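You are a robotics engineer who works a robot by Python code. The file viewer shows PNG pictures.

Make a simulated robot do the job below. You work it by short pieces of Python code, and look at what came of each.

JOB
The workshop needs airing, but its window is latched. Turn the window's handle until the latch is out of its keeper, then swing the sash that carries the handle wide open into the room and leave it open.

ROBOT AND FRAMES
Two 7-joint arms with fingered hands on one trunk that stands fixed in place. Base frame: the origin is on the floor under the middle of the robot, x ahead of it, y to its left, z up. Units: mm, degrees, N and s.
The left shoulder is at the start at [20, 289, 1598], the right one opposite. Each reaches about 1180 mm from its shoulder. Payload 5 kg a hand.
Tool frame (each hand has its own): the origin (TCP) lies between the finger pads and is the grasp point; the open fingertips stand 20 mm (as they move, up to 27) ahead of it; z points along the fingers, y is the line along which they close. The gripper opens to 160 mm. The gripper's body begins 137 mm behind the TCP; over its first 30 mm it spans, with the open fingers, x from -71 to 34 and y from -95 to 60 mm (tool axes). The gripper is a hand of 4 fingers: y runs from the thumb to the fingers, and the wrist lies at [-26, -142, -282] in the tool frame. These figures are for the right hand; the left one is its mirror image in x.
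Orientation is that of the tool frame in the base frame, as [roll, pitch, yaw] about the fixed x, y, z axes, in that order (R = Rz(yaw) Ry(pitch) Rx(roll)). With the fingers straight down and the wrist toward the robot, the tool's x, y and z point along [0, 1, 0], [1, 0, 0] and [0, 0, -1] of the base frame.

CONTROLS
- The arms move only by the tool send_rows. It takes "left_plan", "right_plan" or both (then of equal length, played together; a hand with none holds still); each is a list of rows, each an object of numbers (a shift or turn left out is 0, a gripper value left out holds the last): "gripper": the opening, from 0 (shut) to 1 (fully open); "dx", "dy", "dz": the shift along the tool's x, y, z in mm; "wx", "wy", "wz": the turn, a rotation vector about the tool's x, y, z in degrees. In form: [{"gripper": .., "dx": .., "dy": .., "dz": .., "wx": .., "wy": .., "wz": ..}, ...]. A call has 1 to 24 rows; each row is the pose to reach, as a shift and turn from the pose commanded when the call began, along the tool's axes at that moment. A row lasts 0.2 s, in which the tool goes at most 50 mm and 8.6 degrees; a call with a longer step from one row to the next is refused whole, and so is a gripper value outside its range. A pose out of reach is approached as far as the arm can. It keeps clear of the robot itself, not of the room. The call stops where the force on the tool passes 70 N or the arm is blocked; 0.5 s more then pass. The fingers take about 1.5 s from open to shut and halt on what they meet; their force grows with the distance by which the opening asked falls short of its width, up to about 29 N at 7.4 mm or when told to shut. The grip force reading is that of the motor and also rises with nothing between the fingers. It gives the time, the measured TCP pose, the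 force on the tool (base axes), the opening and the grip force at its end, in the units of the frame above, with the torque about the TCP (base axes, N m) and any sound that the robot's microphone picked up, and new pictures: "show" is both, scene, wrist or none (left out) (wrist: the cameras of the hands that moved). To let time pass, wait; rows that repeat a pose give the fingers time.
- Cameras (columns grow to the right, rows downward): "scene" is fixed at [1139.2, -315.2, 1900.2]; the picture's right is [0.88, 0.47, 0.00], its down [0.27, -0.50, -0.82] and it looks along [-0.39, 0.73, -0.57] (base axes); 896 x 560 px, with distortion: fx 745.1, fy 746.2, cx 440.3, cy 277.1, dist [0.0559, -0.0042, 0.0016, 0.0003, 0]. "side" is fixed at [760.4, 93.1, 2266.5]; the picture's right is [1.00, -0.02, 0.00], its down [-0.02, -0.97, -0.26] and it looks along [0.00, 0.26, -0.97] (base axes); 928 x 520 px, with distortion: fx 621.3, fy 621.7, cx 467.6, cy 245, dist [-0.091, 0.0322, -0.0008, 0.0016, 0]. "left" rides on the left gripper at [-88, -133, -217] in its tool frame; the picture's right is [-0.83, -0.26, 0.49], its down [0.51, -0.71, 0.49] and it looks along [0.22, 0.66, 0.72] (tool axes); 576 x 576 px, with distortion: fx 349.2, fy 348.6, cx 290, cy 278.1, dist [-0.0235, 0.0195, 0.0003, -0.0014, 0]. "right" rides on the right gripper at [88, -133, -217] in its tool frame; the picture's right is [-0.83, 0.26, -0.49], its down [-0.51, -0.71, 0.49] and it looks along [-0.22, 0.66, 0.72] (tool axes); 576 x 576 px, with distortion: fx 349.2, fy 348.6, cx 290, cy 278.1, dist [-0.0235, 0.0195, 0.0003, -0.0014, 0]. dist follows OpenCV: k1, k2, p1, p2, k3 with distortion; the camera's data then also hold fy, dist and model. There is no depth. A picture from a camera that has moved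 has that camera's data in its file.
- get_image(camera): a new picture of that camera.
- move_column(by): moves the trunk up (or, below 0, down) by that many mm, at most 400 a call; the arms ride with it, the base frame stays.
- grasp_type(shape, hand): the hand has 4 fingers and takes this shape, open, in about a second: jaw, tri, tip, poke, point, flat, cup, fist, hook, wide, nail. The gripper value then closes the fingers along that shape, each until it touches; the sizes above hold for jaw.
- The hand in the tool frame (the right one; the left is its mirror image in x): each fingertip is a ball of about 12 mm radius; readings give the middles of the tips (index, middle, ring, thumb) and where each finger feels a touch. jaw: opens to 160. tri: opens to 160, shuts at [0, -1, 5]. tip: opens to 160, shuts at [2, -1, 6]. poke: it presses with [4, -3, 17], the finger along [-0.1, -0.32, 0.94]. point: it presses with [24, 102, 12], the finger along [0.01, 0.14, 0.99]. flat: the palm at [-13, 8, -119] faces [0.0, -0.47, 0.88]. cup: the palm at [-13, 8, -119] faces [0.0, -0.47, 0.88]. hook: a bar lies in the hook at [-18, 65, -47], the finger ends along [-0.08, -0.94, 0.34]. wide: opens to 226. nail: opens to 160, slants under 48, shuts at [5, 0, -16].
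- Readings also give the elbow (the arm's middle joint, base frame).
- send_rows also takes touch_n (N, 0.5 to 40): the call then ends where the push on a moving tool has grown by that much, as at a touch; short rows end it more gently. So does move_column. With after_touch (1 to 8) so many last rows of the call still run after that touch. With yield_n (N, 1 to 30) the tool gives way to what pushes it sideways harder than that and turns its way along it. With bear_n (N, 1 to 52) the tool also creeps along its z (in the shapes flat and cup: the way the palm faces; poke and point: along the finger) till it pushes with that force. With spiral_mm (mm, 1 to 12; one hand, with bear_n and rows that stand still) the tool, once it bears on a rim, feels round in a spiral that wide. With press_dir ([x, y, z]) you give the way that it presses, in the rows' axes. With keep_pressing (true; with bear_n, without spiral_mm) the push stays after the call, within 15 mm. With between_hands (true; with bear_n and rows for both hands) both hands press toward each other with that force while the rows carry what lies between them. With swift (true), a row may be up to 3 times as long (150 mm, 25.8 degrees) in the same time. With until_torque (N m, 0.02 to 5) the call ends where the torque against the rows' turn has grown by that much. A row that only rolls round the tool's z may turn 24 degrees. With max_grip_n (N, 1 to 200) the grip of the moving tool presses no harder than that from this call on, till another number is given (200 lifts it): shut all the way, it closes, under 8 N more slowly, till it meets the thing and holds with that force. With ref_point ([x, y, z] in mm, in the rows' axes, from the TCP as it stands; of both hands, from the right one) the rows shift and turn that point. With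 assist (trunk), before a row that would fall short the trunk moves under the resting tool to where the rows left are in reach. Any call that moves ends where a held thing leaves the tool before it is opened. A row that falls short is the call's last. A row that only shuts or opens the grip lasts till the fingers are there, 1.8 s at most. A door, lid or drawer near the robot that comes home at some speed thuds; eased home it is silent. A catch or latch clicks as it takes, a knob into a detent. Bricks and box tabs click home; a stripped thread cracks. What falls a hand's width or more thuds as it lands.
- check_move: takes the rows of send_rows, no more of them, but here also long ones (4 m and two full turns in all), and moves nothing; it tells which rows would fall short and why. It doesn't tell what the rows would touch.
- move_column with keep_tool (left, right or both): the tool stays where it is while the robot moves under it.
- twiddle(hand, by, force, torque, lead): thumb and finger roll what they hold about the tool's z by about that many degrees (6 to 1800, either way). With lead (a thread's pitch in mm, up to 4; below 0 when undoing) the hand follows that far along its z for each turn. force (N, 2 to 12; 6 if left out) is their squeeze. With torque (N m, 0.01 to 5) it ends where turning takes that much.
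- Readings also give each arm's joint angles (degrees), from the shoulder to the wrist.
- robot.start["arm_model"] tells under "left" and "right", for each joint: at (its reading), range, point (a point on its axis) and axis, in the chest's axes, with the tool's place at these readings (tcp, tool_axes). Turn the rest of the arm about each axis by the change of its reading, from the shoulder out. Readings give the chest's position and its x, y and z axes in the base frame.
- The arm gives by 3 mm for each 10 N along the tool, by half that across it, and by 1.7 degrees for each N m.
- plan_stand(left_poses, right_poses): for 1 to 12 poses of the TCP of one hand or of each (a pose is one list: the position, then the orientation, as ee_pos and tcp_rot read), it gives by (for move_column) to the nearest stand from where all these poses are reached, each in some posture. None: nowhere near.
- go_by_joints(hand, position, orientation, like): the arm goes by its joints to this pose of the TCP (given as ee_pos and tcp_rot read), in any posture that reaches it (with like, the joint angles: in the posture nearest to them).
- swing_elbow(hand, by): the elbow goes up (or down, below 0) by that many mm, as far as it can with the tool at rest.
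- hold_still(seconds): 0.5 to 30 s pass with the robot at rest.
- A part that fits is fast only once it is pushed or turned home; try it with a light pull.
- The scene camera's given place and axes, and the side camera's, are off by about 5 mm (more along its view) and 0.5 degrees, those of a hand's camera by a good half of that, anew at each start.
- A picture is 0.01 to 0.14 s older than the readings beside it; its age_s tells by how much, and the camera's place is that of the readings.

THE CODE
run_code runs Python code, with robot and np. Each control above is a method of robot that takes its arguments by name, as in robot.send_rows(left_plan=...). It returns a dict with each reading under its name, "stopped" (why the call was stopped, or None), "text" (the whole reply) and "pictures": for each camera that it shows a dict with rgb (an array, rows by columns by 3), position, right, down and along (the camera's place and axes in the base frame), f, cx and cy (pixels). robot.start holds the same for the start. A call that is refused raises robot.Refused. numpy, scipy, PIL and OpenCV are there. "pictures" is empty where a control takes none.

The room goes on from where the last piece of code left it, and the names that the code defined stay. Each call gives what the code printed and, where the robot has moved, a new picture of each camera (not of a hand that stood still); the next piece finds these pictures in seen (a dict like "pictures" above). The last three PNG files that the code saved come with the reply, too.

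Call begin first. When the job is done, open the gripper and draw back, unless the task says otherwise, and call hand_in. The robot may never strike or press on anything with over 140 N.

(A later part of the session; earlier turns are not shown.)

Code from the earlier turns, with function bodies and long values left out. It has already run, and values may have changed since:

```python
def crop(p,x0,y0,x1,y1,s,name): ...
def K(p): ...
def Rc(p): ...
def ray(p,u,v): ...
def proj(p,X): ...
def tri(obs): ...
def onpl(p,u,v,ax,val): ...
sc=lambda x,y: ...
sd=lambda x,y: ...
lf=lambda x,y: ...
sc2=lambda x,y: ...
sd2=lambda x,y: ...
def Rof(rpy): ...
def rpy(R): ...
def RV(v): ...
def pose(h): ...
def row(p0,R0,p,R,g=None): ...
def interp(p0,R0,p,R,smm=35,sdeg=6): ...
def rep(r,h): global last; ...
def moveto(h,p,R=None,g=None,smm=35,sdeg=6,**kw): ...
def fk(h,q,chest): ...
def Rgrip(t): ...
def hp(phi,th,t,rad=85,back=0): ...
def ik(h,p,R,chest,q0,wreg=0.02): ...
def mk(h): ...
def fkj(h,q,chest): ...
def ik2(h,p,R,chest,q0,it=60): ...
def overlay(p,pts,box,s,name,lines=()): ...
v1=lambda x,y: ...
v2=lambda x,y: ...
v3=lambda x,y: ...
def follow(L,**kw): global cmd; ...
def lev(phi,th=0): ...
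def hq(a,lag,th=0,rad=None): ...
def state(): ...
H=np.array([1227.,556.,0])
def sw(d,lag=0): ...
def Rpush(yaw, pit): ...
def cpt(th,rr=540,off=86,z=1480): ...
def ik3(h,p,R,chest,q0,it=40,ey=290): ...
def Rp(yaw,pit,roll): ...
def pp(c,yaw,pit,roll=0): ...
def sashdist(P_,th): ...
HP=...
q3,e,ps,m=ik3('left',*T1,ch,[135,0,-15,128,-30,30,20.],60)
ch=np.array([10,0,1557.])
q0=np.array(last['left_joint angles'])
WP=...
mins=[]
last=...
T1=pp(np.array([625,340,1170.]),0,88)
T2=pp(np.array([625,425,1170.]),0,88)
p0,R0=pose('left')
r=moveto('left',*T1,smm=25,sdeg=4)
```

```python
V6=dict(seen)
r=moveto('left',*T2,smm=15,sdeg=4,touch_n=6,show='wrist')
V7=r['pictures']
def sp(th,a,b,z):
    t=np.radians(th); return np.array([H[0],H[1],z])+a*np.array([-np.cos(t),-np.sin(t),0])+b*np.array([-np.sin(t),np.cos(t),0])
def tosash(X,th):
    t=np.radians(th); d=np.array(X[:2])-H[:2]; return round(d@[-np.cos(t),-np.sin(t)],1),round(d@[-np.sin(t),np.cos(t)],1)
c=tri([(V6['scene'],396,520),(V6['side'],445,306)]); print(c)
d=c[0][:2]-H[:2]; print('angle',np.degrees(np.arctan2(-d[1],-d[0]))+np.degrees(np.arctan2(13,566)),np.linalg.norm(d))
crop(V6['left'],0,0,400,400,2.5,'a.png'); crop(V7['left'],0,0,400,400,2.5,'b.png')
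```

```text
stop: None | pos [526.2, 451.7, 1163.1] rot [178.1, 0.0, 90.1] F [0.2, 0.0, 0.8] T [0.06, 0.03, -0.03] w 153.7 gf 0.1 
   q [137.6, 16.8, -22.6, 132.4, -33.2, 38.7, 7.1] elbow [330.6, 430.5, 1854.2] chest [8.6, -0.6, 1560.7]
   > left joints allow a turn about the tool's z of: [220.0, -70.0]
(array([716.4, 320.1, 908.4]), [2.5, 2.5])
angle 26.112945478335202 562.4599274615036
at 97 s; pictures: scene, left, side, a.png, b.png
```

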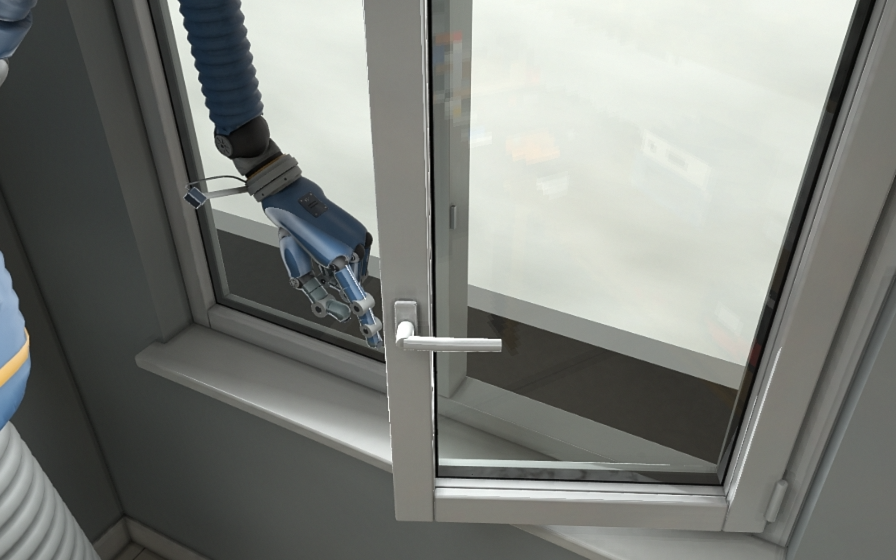

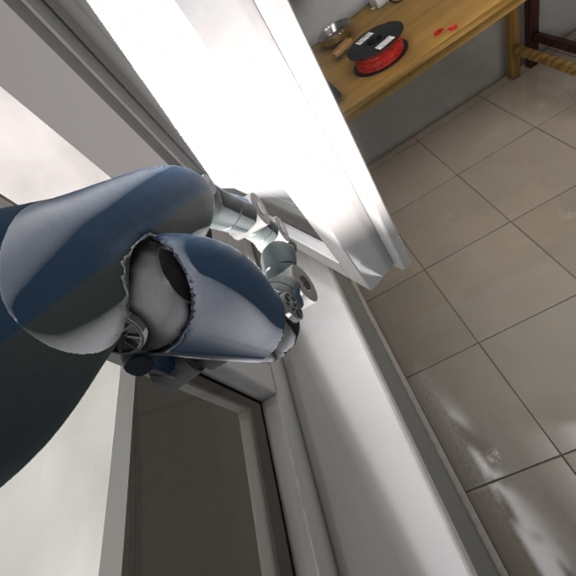

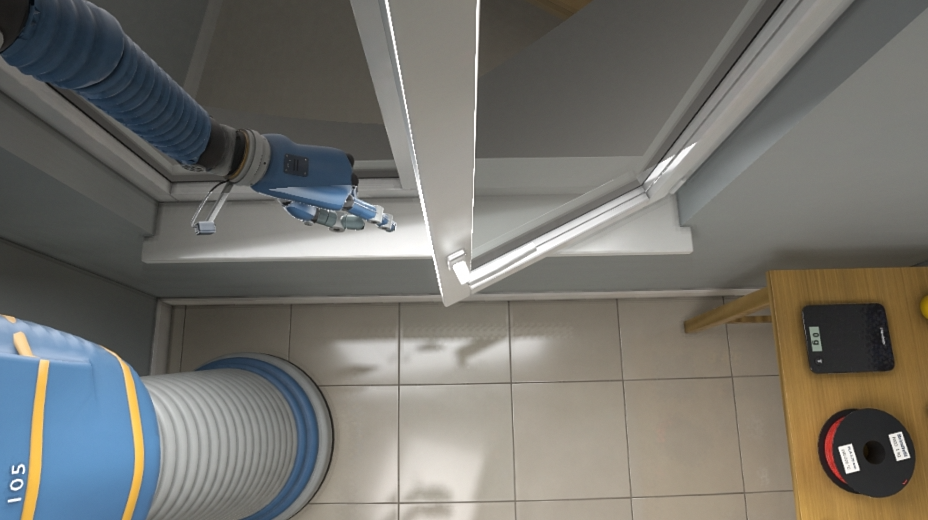

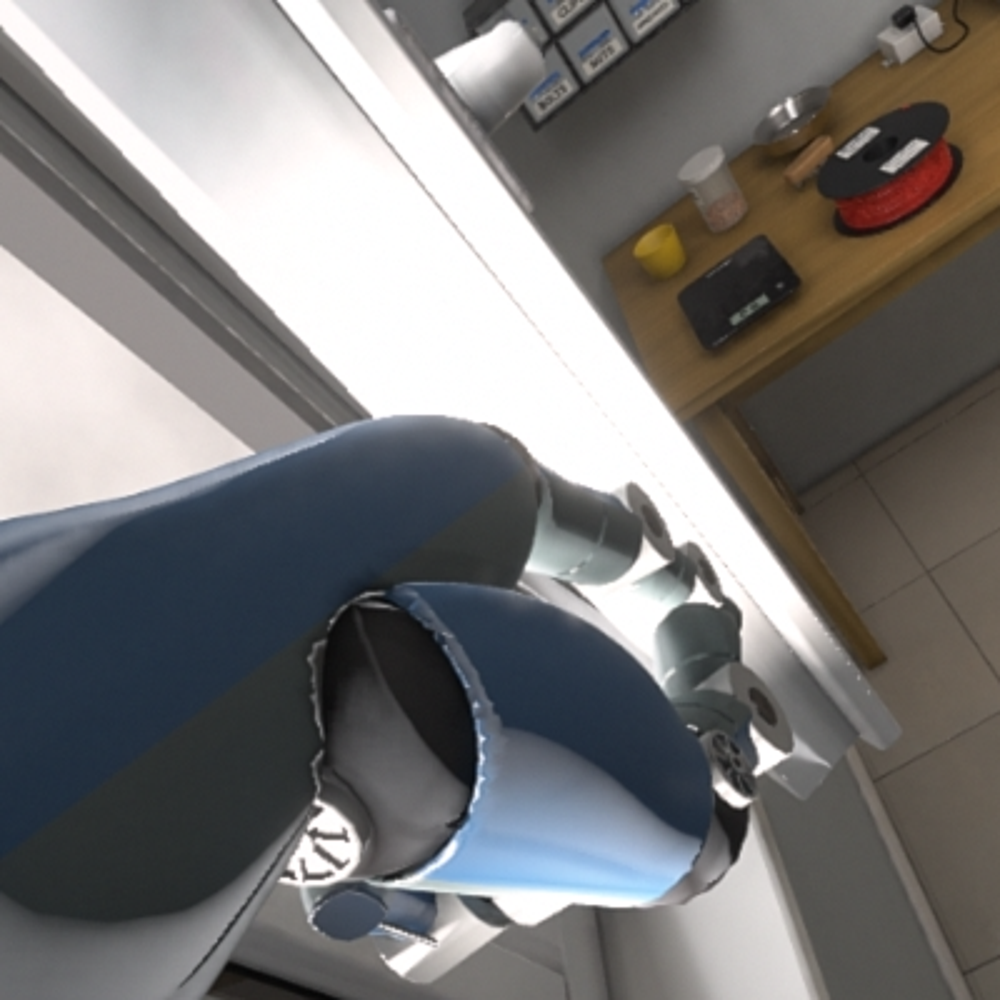

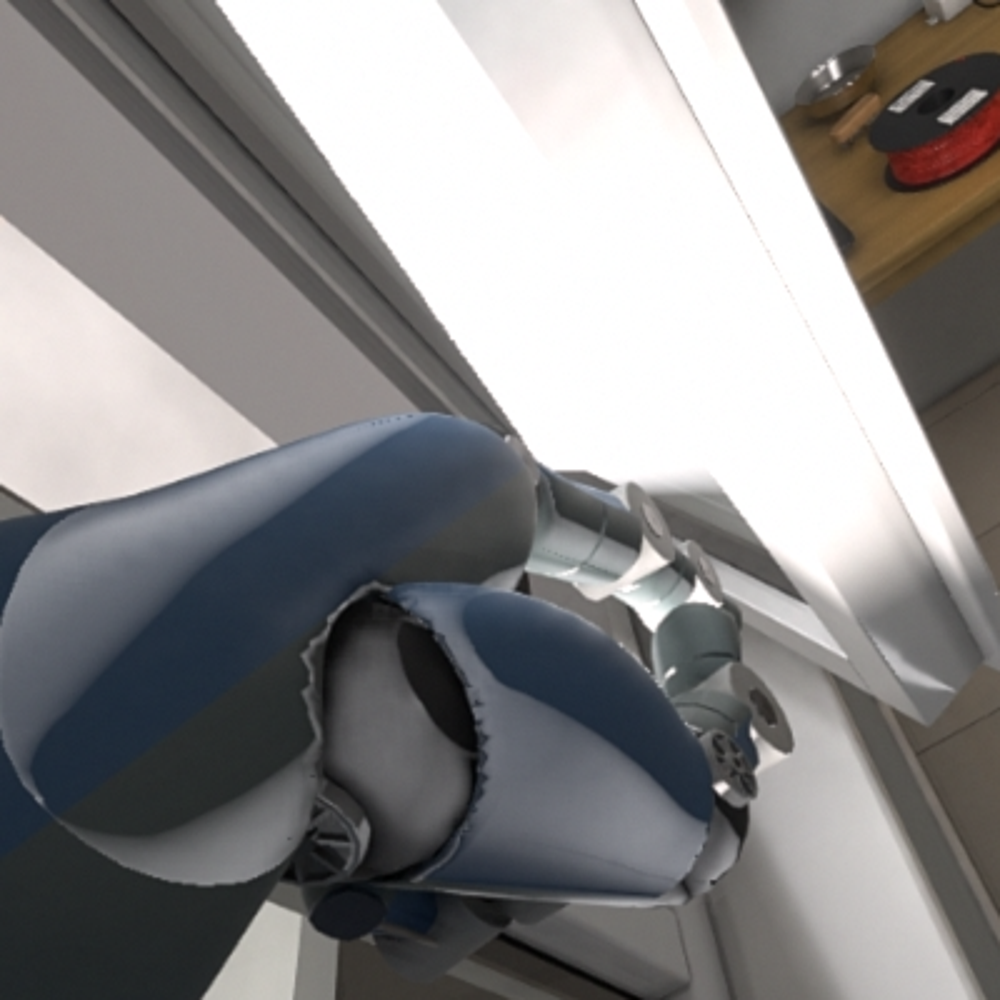

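```python
for nm,a,b in (('outer corner',(322,319.5),(371,289.5)),('lip outer',(353,300),(404,269)),('lip inner',(360.5,293),(413,261))):
    X,e=tri([(V6['left'],*a),(V7['left'],*b)]); Y=onpl(V7['left'],*b,2,920); print(nm,X,e,tosash(X,25.5),'| on z=920',Y,tosash(Y,25.5))
Y=onpl(V7['left'],338,272,2,920); print('stile inner edge',Y,tosash(Y,25.5))
overlay(V7['left'],[sp(25.5,a,b,920) for a,b in ((566,13),(566,30),(553,30),(553,72),(505,72))],(270,170,440,320),6,'a.png',lines=[(sp(25.5,553,72,920),sp(25.5,553,72,1200)),(sp(25.5,505,72,920),sp(25.5,505,72,1200))])
```

```text
outer corner [720.2 387.9 913. ] [1.7, 1.7] (np.float64(529.8), np.float64(66.5)) | on z=920 [717.2 387.6 920. ] (np.float64(532.6), np.float64(67.5))
lip outer [724.7 327.7 911.4] [1.4, 1.4] (np.float64(551.7), np.float64(10.2)) | on z=920 [720.2 328.4 920. ] (np.float64(555.4), np.float64(12.8))
lip inner [721.6 310.8 922.1] [1.4, 1.4] (np.float64(561.7), np.float64(-3.7)) | on z=920 [724.9 310.5 920. ] (np.float64(558.9), np.float64(-5.4))
stile inner edge [783.6 422.1 920. ] (np.float64(457.9), np.float64(70.0))
at 97 s; pictures: a.png
```

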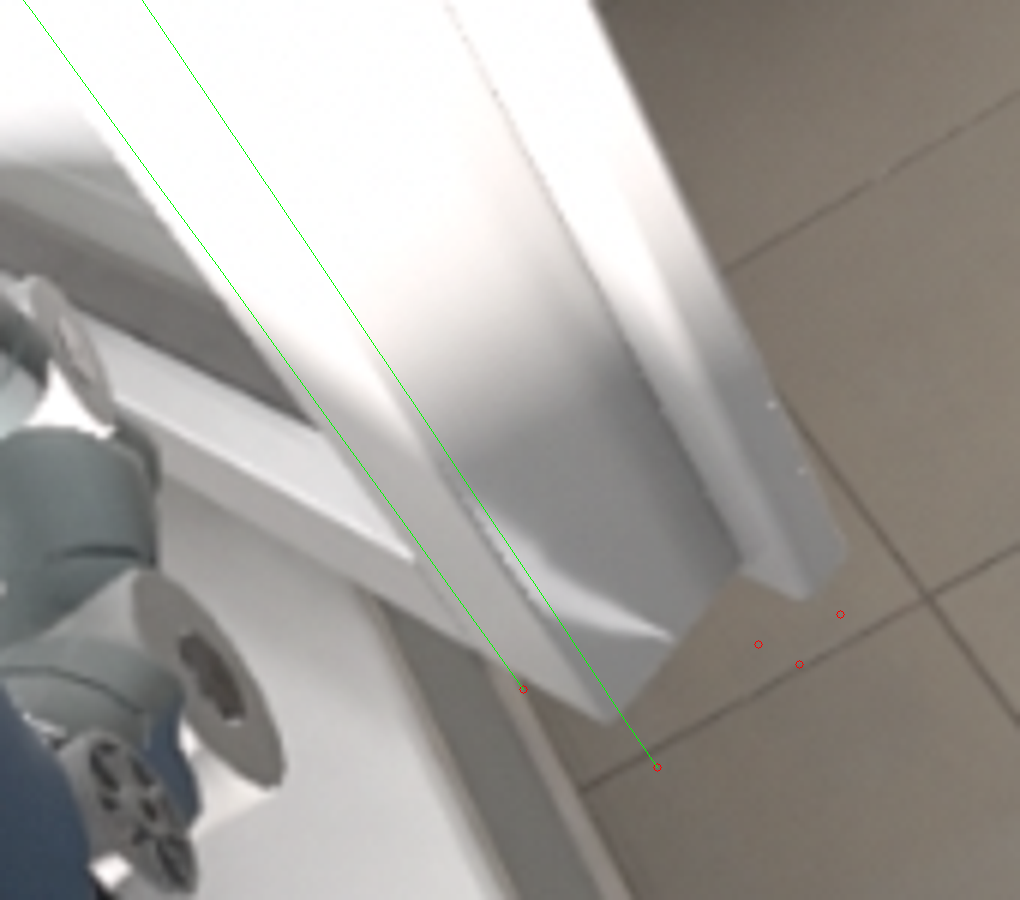

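```python
for uv in ((371,290),(352.5,281)):
    Y=onpl(V7['left'],*uv,2,915); print(Y,tosash(Y,26.5))
ZC=1170; AC=512
pre=sp(26.5,AC,76+12+22,ZC); print(pre)
r=moveto('left',*pp(np.array([660,pre[1],ZC]),0,88),smm=12,touch_n=5)
if not r['stopped']: r=moveto('left',*pp(pre,0,88),smm=12,touch_n=4,show='wrist')
def tip(): p,R=pose('left'); return p+R@np.array(last['left_fingertips'][0])
print(tip(),tosash(tip(),26.5))
```

```text
[719.9 388.3 915. ] (np.float64(528.6), np.float64(76.2))
[754.5 407.7 915. ] (np.float64(489.0), np.float64(78.1))
[ 719.71184742  425.98949946 1170.        ]
stop: None | pos [558.8, 448.3, 1165.1] rot [178.2, 0.0, 90.0] F [0.4, -1.0, 0.6] T [0.0, 0.02, -0.02] w 153.7 gf 0.1 
   q [137.0, 16.2, -20.2, 128.2, -32.6, 34.7, 8.9] elbow [331.3, 425.3, 1848.1] chest [8.4, -1.0, 1561.0]
   > left joints allow a turn about the tool's z of: [30.0, -60.0]
stop: None | pos [618.3, 450.9, 1165.0] rot [178.2, -0.2, 90.0] F [-0.7, 0.0, 0.3] T [0.02, -0.02, -0.04] w 153.7 gf 0.0 
   q [135.2, 16.4, -16.6, 120.1, -32.6, 28.2, 11.4] elbow [345.7, 422.1, 1842.4] chest [8.9, -0.9, 1561.0]
   > left joints allow a turn about the tool's z of: [20.0, -60.0]
[ 718.48196811  426.49265125 1167.06266652] (np.float64(512.9), np.float64(111.0))
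at 102 s; pictures: scene, left, side
```

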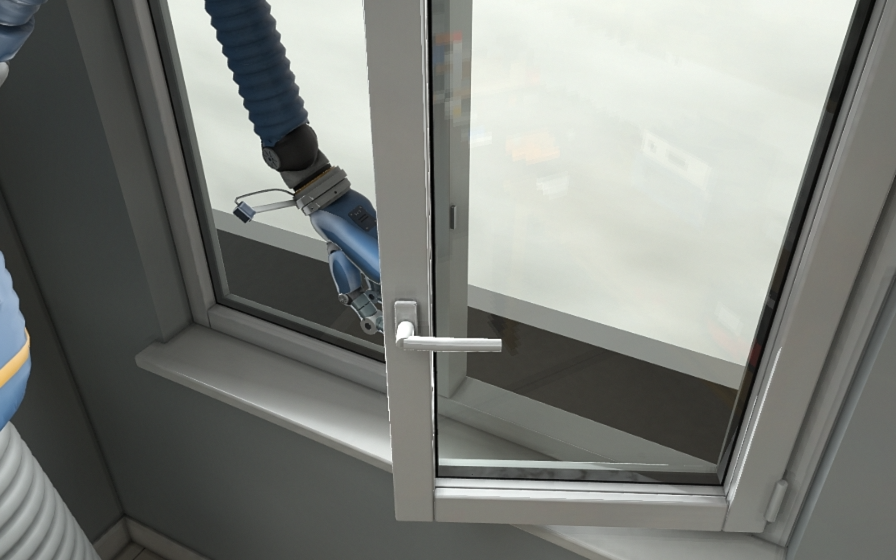

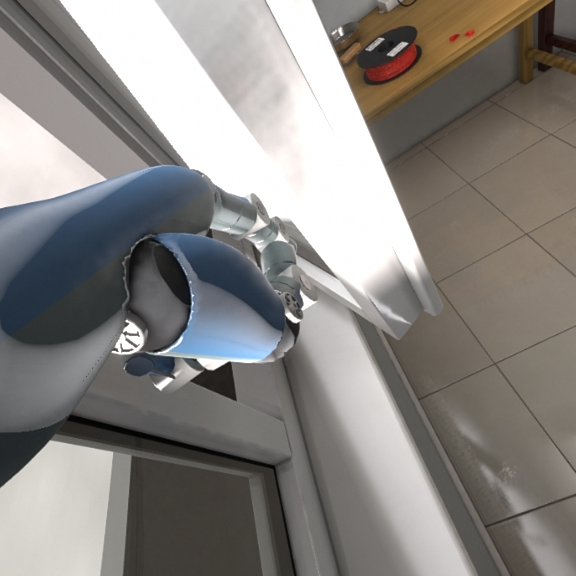

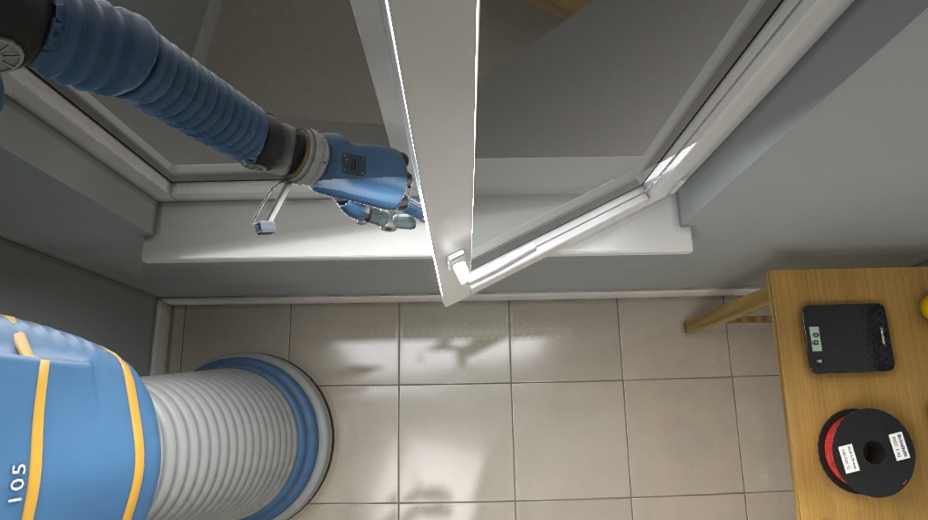

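```python
AC=510
def push(th,pit,yaw=0,z=None,b=89): return pp(sp(th,AC,b,ZC if z is None else z),yaw,pit)
cmd=pose('left')
ths=np.arange(25,42.1,1.0)
r=follow([push(t,88-(t-24)*0.5) for t in ths],touch_n=12); print(tip(),tosash(tip(),42))
```

```text
stop: None | pos [690.2, 306.5, 1150.1] rot [168.7, 0.2, 89.6] F [-0.1, 0.5, 0.5] T [-0.02, -0.03, 0.0] w 153.7 gf 0.2 
   q [126.9, -1.8, -7.7, 119.3, -11.4, 41.8, 11.7] elbow [397.3, 277.4, 1803.6] chest [9.3, -2.0, 1560.0]
   > left joints allow a turn about the tool's z of: [210.0, -50.0]
   err [0.3 1.2 0.9] [-0.2 -0.3 -0.4] tips [[-24.4, 100.2, 1.0], [16.7, -11.0, -89.8], [45.3, -15.4, -97.8], [-30.3, 48.0, -43.2]]
[ 788.48124854  281.4785237  1168.83824725] (np.float64(509.6), np.float64(89.4))
at 109 s; pictures: scene, left, side
```

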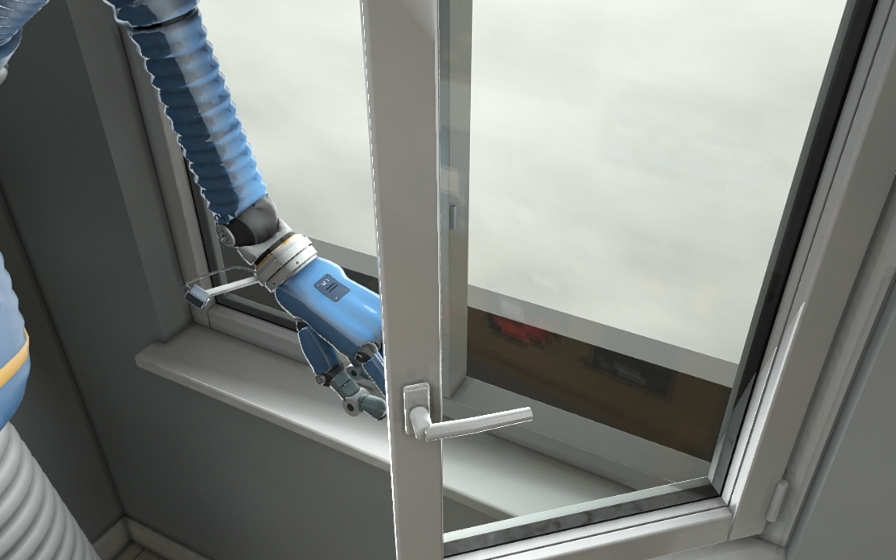

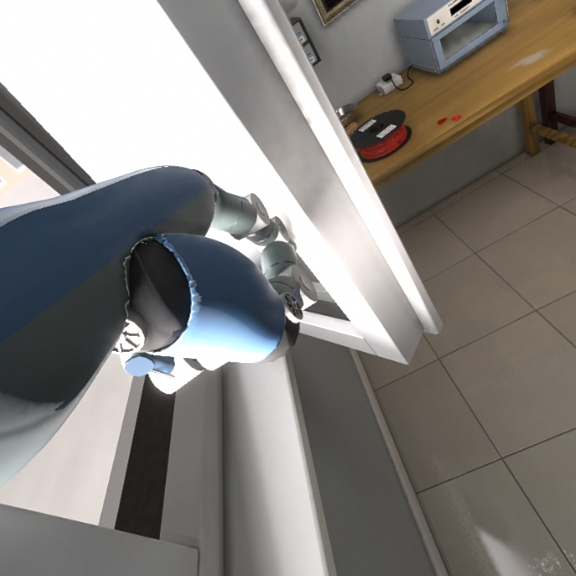

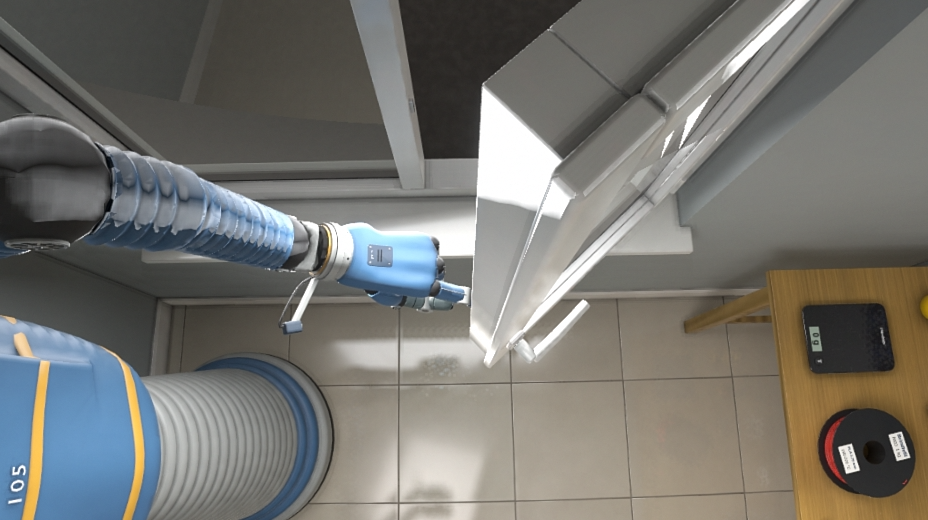

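```python
ths=np.arange(43,64.1,1.0)
r=follow([push(t,79-(t-42)*0.7,-(t-42)*0.25) for t in ths],touch_n=12); print(tip(),tosash(tip(),64))
print(robot.check_move(left_plan=[row(*cmd,*push(t,63.6-(t-64)*0.45,-5.5-(t-64)*0.3)) for t in (70,75,80,85,88)])['text'][:300])
```

```text
stop: None | pos [836.4, 167.9, 1124.8] rot [153.5, 0.1, 84.4] F [0.6, -0.7, 0.0] T [0.03, -0.03, 0.03] w 0.0 gf 0.1 
   q [114.0, -10.3, -1.1, 99.1, 0.8, 49.3, 5.7] elbow [437.6, 210.4, 1708.5] chest [10.9, -3.4, 1560.0]
   > left joints allow a turn about the tool's z of: [200.0, -330.0]
   err [-0.3 -1.6  1. ] [-0.1 -0.1 -0.1] tips [[-23.4, 101.4, -1.4], [16.7, -11.0, -89.8], [45.3, -15.4, -97.8], [-30.3, 48.0, -43.2]]
[ 923.81603544  135.89814654 1171.33813622] (np.float64(510.5), np.float64(88.3))
every row is in reach
left fingertips at the last pose, as now bent (base frame): [[1119.0, 48.0, 1173.0], [989.0, 120.0, 1175.0], [987.0, 149.0, 1179.0], [1052.0, 57.0, 1174.0]]
at 118 s; pictures: scene, left, side
```

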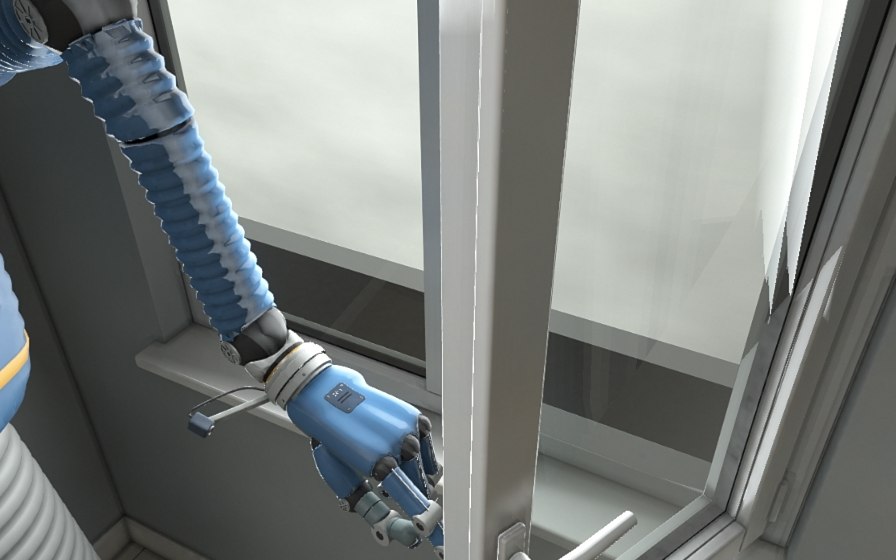

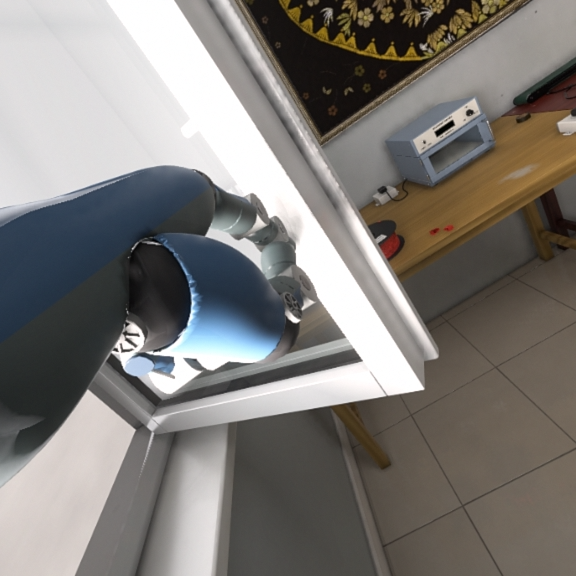

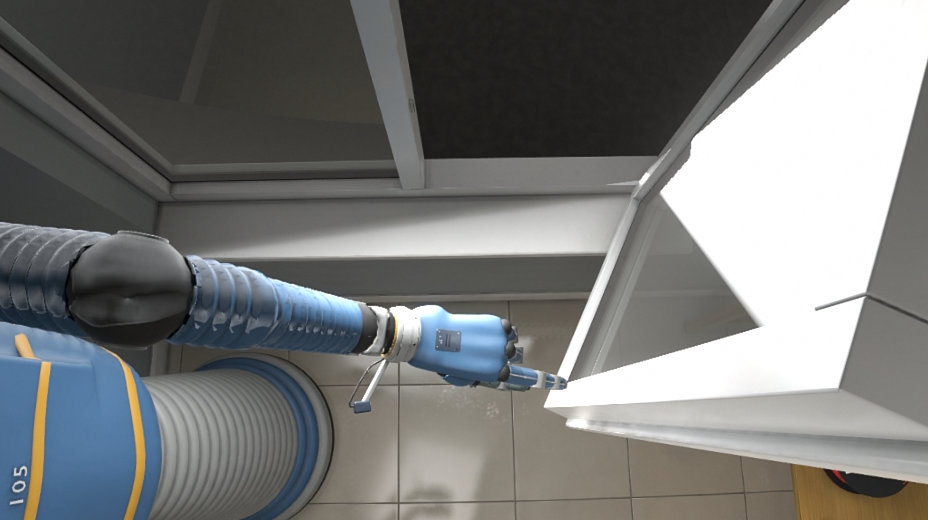

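```python
ths=np.arange(65,87.1,1.0)
r=follow([push(t,63.6-(t-64)*0.45,-5.5-(t-64)*0.3) for t in ths],touch_n=8); print(tip(),tosash(tip(),87))
```

```text
stop: stopped in row 18 (left hand): the force on the tool changed by as much as was asked; the commanded pose now lies on the row's line, as far along as the tool got | pos [977.4, 103.6, 1112.5] rot [144.7, 0.0, 78.9] F [-4.7, 2.3, -1.1] T [-0.1, -0.3, -0.03] w 153.7 gf 0.1 
   q [100.3, -10.1, -1.1, 69.6, -3.3, 42.4, 4.9] elbow [459.2, 211.7, 1604.7] chest [12.0, -3.6, 1558.4]
   > left_touch: [[-16.6, 109.1, 10.4], -, -, -]
   > left joints allow a turn about the tool's z of: [80.0, -100.0]
   > stopped in row 18 (left hand): the force on the tool changed by as much as was asked; the commanded pose now lies on the row's line, as far along as the tool got
   err [-61.4  11.3   4. ] [0.3 1.4 1.3] tips [[-22.6, 97.3, 1.0], [16.7, -11.0, -89.8], [45.3, -15.4, -97.8], [-30.3, 48.0, -43.2]]
[1051.54068546   66.02333005 1167.90940926] (np.float64(498.5), np.float64(149.6))
at 125 s; pictures: scene, left, side
```

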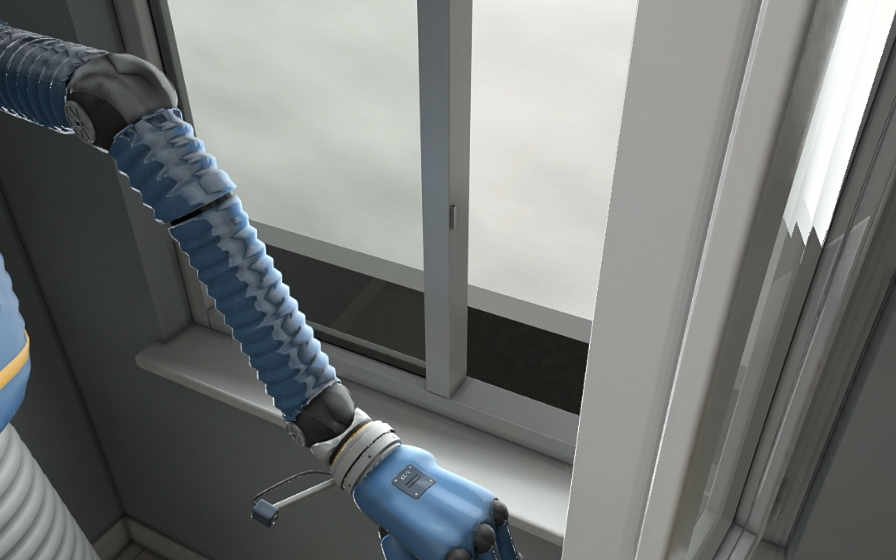

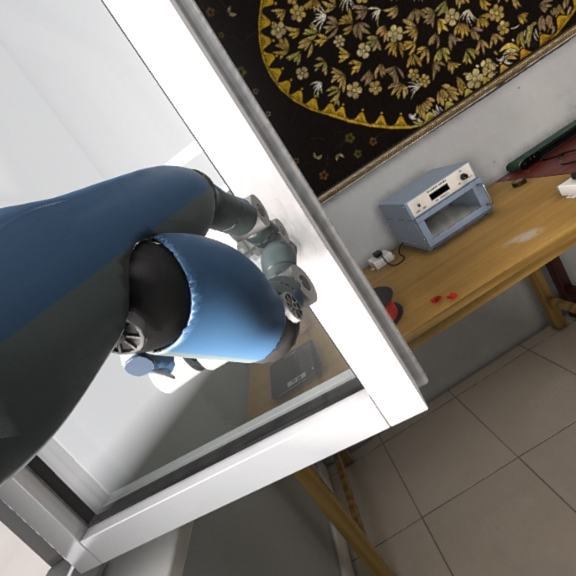

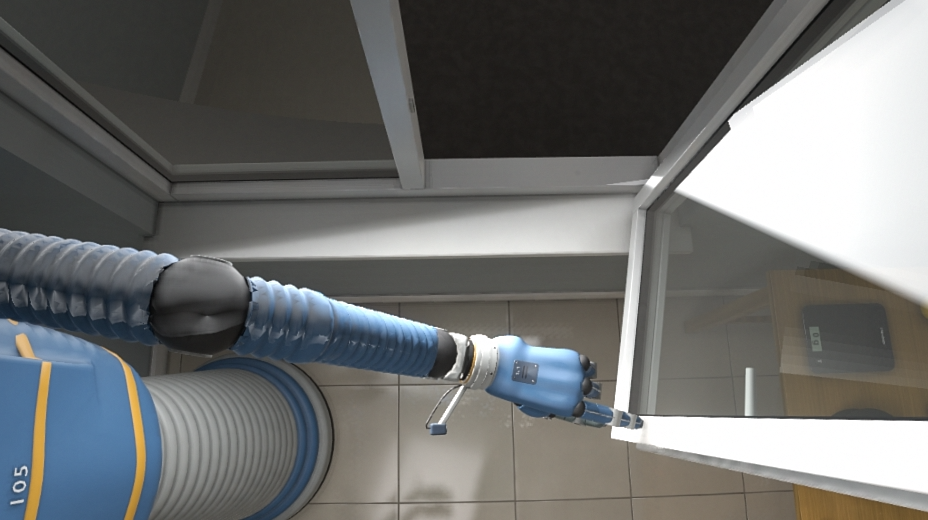

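```python
def ang():
    d=tip()[:2]-H[:2]; return np.degrees(np.arctan2(-d[1],-d[0])+np.arcsin(89/np.linalg.norm(d)))
print(ang())
p,R=pose('left'); n=np.array([np.sin(np.radians(80)),-np.cos(np.radians(80)),0])
r=moveto('left',p-15*n,R,smm=5); print(ang())
r=moveto('left',p+16*n,R,smm=2,touch_n=10); print(ang())
```

```text
80.14409259949194
stop: None | pos [962.8, 108.2, 1114.0] rot [145.4, 0.0, 79.1] F [-0.2, 0.0, -0.1] T [0.0, 0.02, -0.01] w 0.0 gf 0.0 
   q [102.0, -10.2, -1.0, 73.3, -3.1, 43.7, 4.8] elbow [458.0, 210.8, 1617.3] chest [11.5, -3.9, 1558.5]
   > left joints allow a turn about the tool's z of: [90.0, -110.0]
78.72400763660633
stop: stopped in row 12 (left hand): the force on the tool changed by as much as was asked; the commanded pose now lies on the row's line, as far along as the tool got | pos [977.1, 104.8, 1114.5] rot [144.3, 0.1, 78.6] F [-7.2, 2.2, 0.1] T [-0.12, -0.4, -0.04] w 153.5 gf 0.1 
   q [100.1, -9.9, -1.0, 69.5, -3.8, 42.9, 4.9] elbow [458.5, 211.5, 1602.2] chest [11.7, -4.3, 1559.2]
   > left_touch: [[-16.8, 110.2, 9.6], -, -, -]
   > left joints allow a turn about the tool's z of: [80.0, -100.0]
   > stopped in row 12 (left hand): the force on the tool changed by as much as was asked; the commanded pose now lies on the row's line, as far along as the tool got
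80.16325543974848
at 130 s; pictures: scene, side
```

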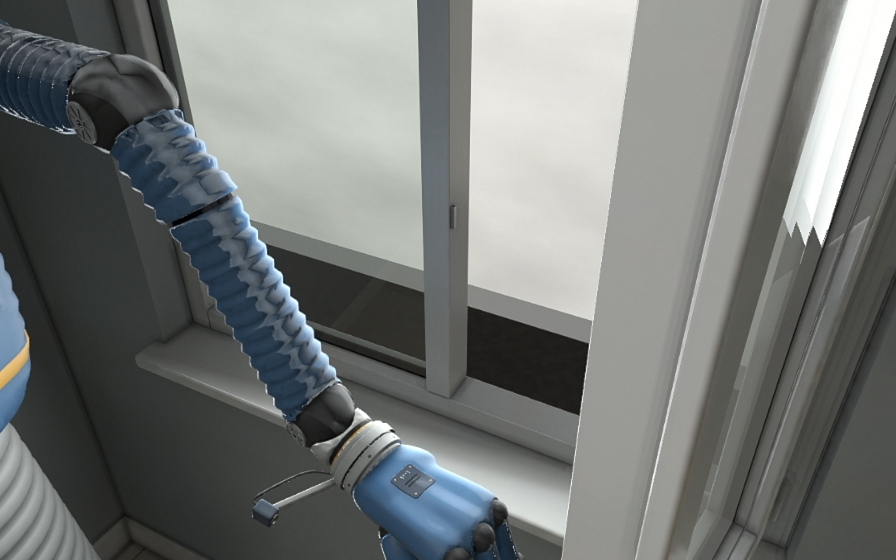

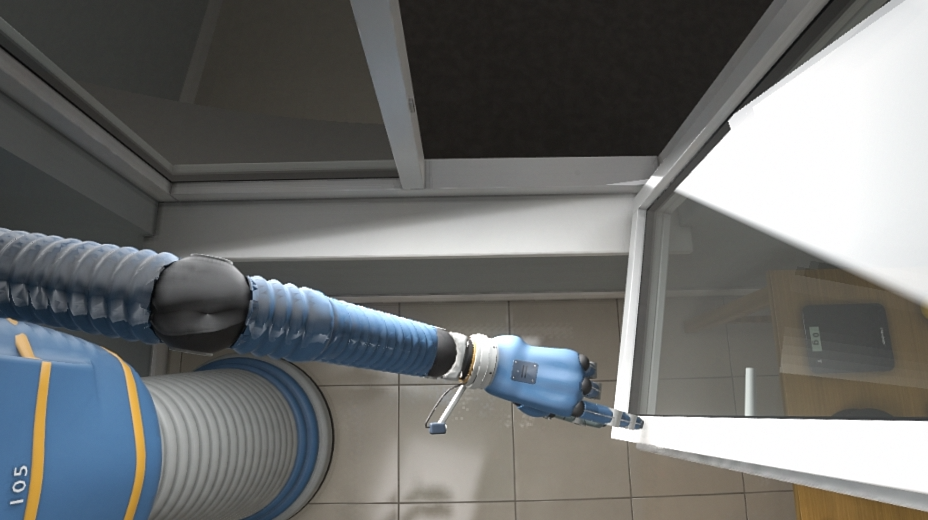

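```python
Vs=dict(seen)
p,R=pose('left')
r=moveto('left',p-30*n,R,smm=6)
r=moveto('left',*pp(np.array([660,150,1170.]),-12,85),smm=25,sdeg=4)
r=robot.grasp_type(shape='jaw',hand='left'); rep(r,'left')
r=robot.send_rows(left_plan=[dict(gripper=1.0)]*2); rep(r,'left')
def shot(c):
    x=robot.get_image(camera=c); return x['pictures'][c] if 'pictures' in x else x
a=shot('side'); r=robot.hold_still(seconds=10); b=shot('side')
for nm,im in (('at stop',Vs['side']),('released',a),('10 s later',b)):
    g=im['rgb'].astype(float).mean(2); print(nm,[int(605+np.argmax(np.diff(g[y,605:640]))) for y in (280,320,360)])
for uv in ((612,438),(637,200)): print(onpl(b,*uv,2,945))
```

```text
stop: None | pos [948.6, 109.3, 1115.3] rot [144.9, -0.1, 78.8] F [-0.5, 0.0, 0.7] T [0.02, 0.0, 0.04] w 153.5 gf 0.2 
   q [102.9, -10.1, -0.7, 76.3, -3.3, 46.2, 4.7] elbow [457.8, 211.6, 1623.9] chest [12.0, -4.6, 1559.2]
   > left joints allow a turn about the tool's z of: [100.0, -120.0]
stop: None | pos [567.9, 194.0, 1161.2] rot [175.2, -0.1, 78.3] F [-0.1, -0.8, -0.1] T [0.0, 0.0, 0.0] w 0.1 gf 0.1 
   q [134.4, -7.3, 1.4, 133.6, -10.0, 42.4, 6.3] elbow [360.3, 232.8, 1844.5] chest [9.5, -3.3, 1558.3]
   > left joints allow a turn about the tool's z of: [50.0, -350.0]
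stop: None | pos [567.5, 194.2, 1161.5] rot [175.2, 0.0, 78.3] F [-0.7, 0.2, -0.5] T [-0.01, -0.02, 0.0] w 147.8 gf 0.0 
   q [134.4, -7.2, 1.4, 133.6, -10.2, 42.4, 6.2] elbow [363.1, 230.1, 1843.4] chest [9.3, -3.2, 1558.4]
stop: None | pos [568.0, 193.9, 1161.4] rot [175.2, -0.1, 78.3] F [0.5, 0.1, 0.4] T [0.01, 0.02, 0.0] w 159.4 gf 0.0 
   q [134.4, -7.3, 1.4, 133.5, -10.0, 42.3, 6.3] elbow [358.9, 231.2, 1844.5] chest [9.0, -3.3, 1558.4]
   > left joints allow a turn about the tool's z of: [50.0, -350.0]
at stop [625, 622, 618]
released [625, 622, 618]
10 s later [625, 622, 618]
[1056.1   30.9  945. ]
[1151.1  545.5  945. ]
at 148 s; pictures: scene, left, side
```

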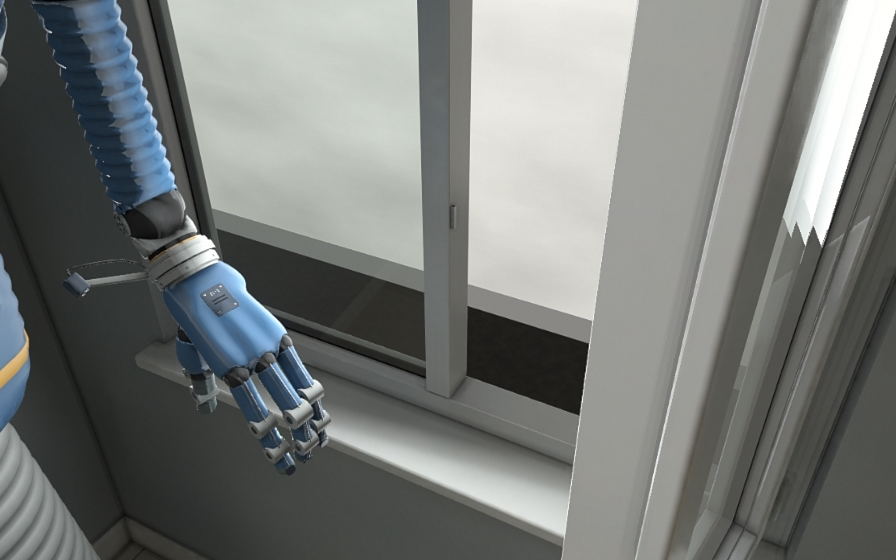

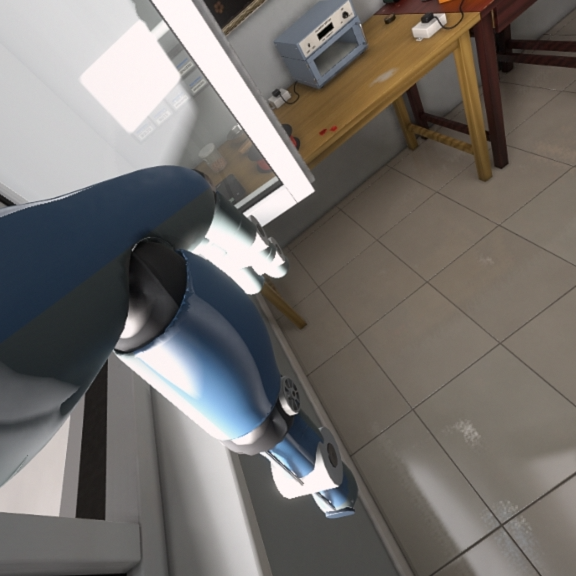

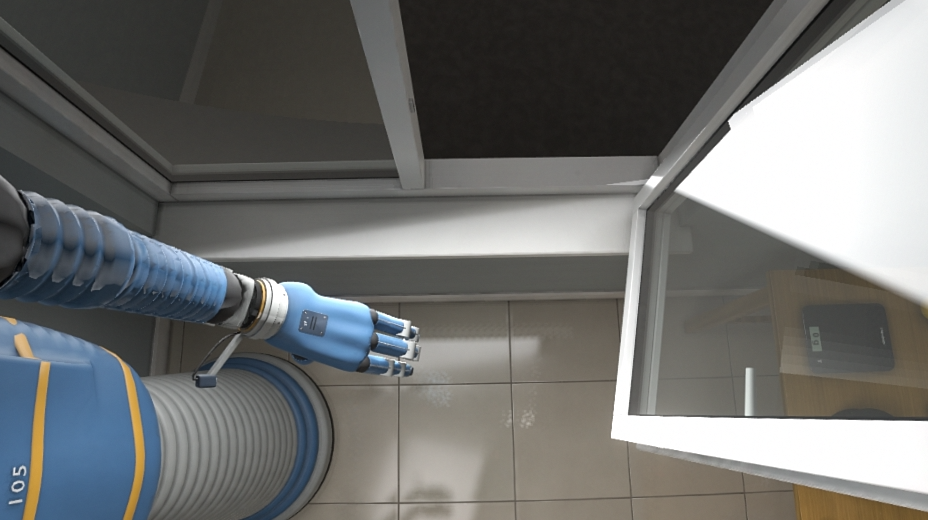

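Request:
hand_in()

```text
Handed in.
```

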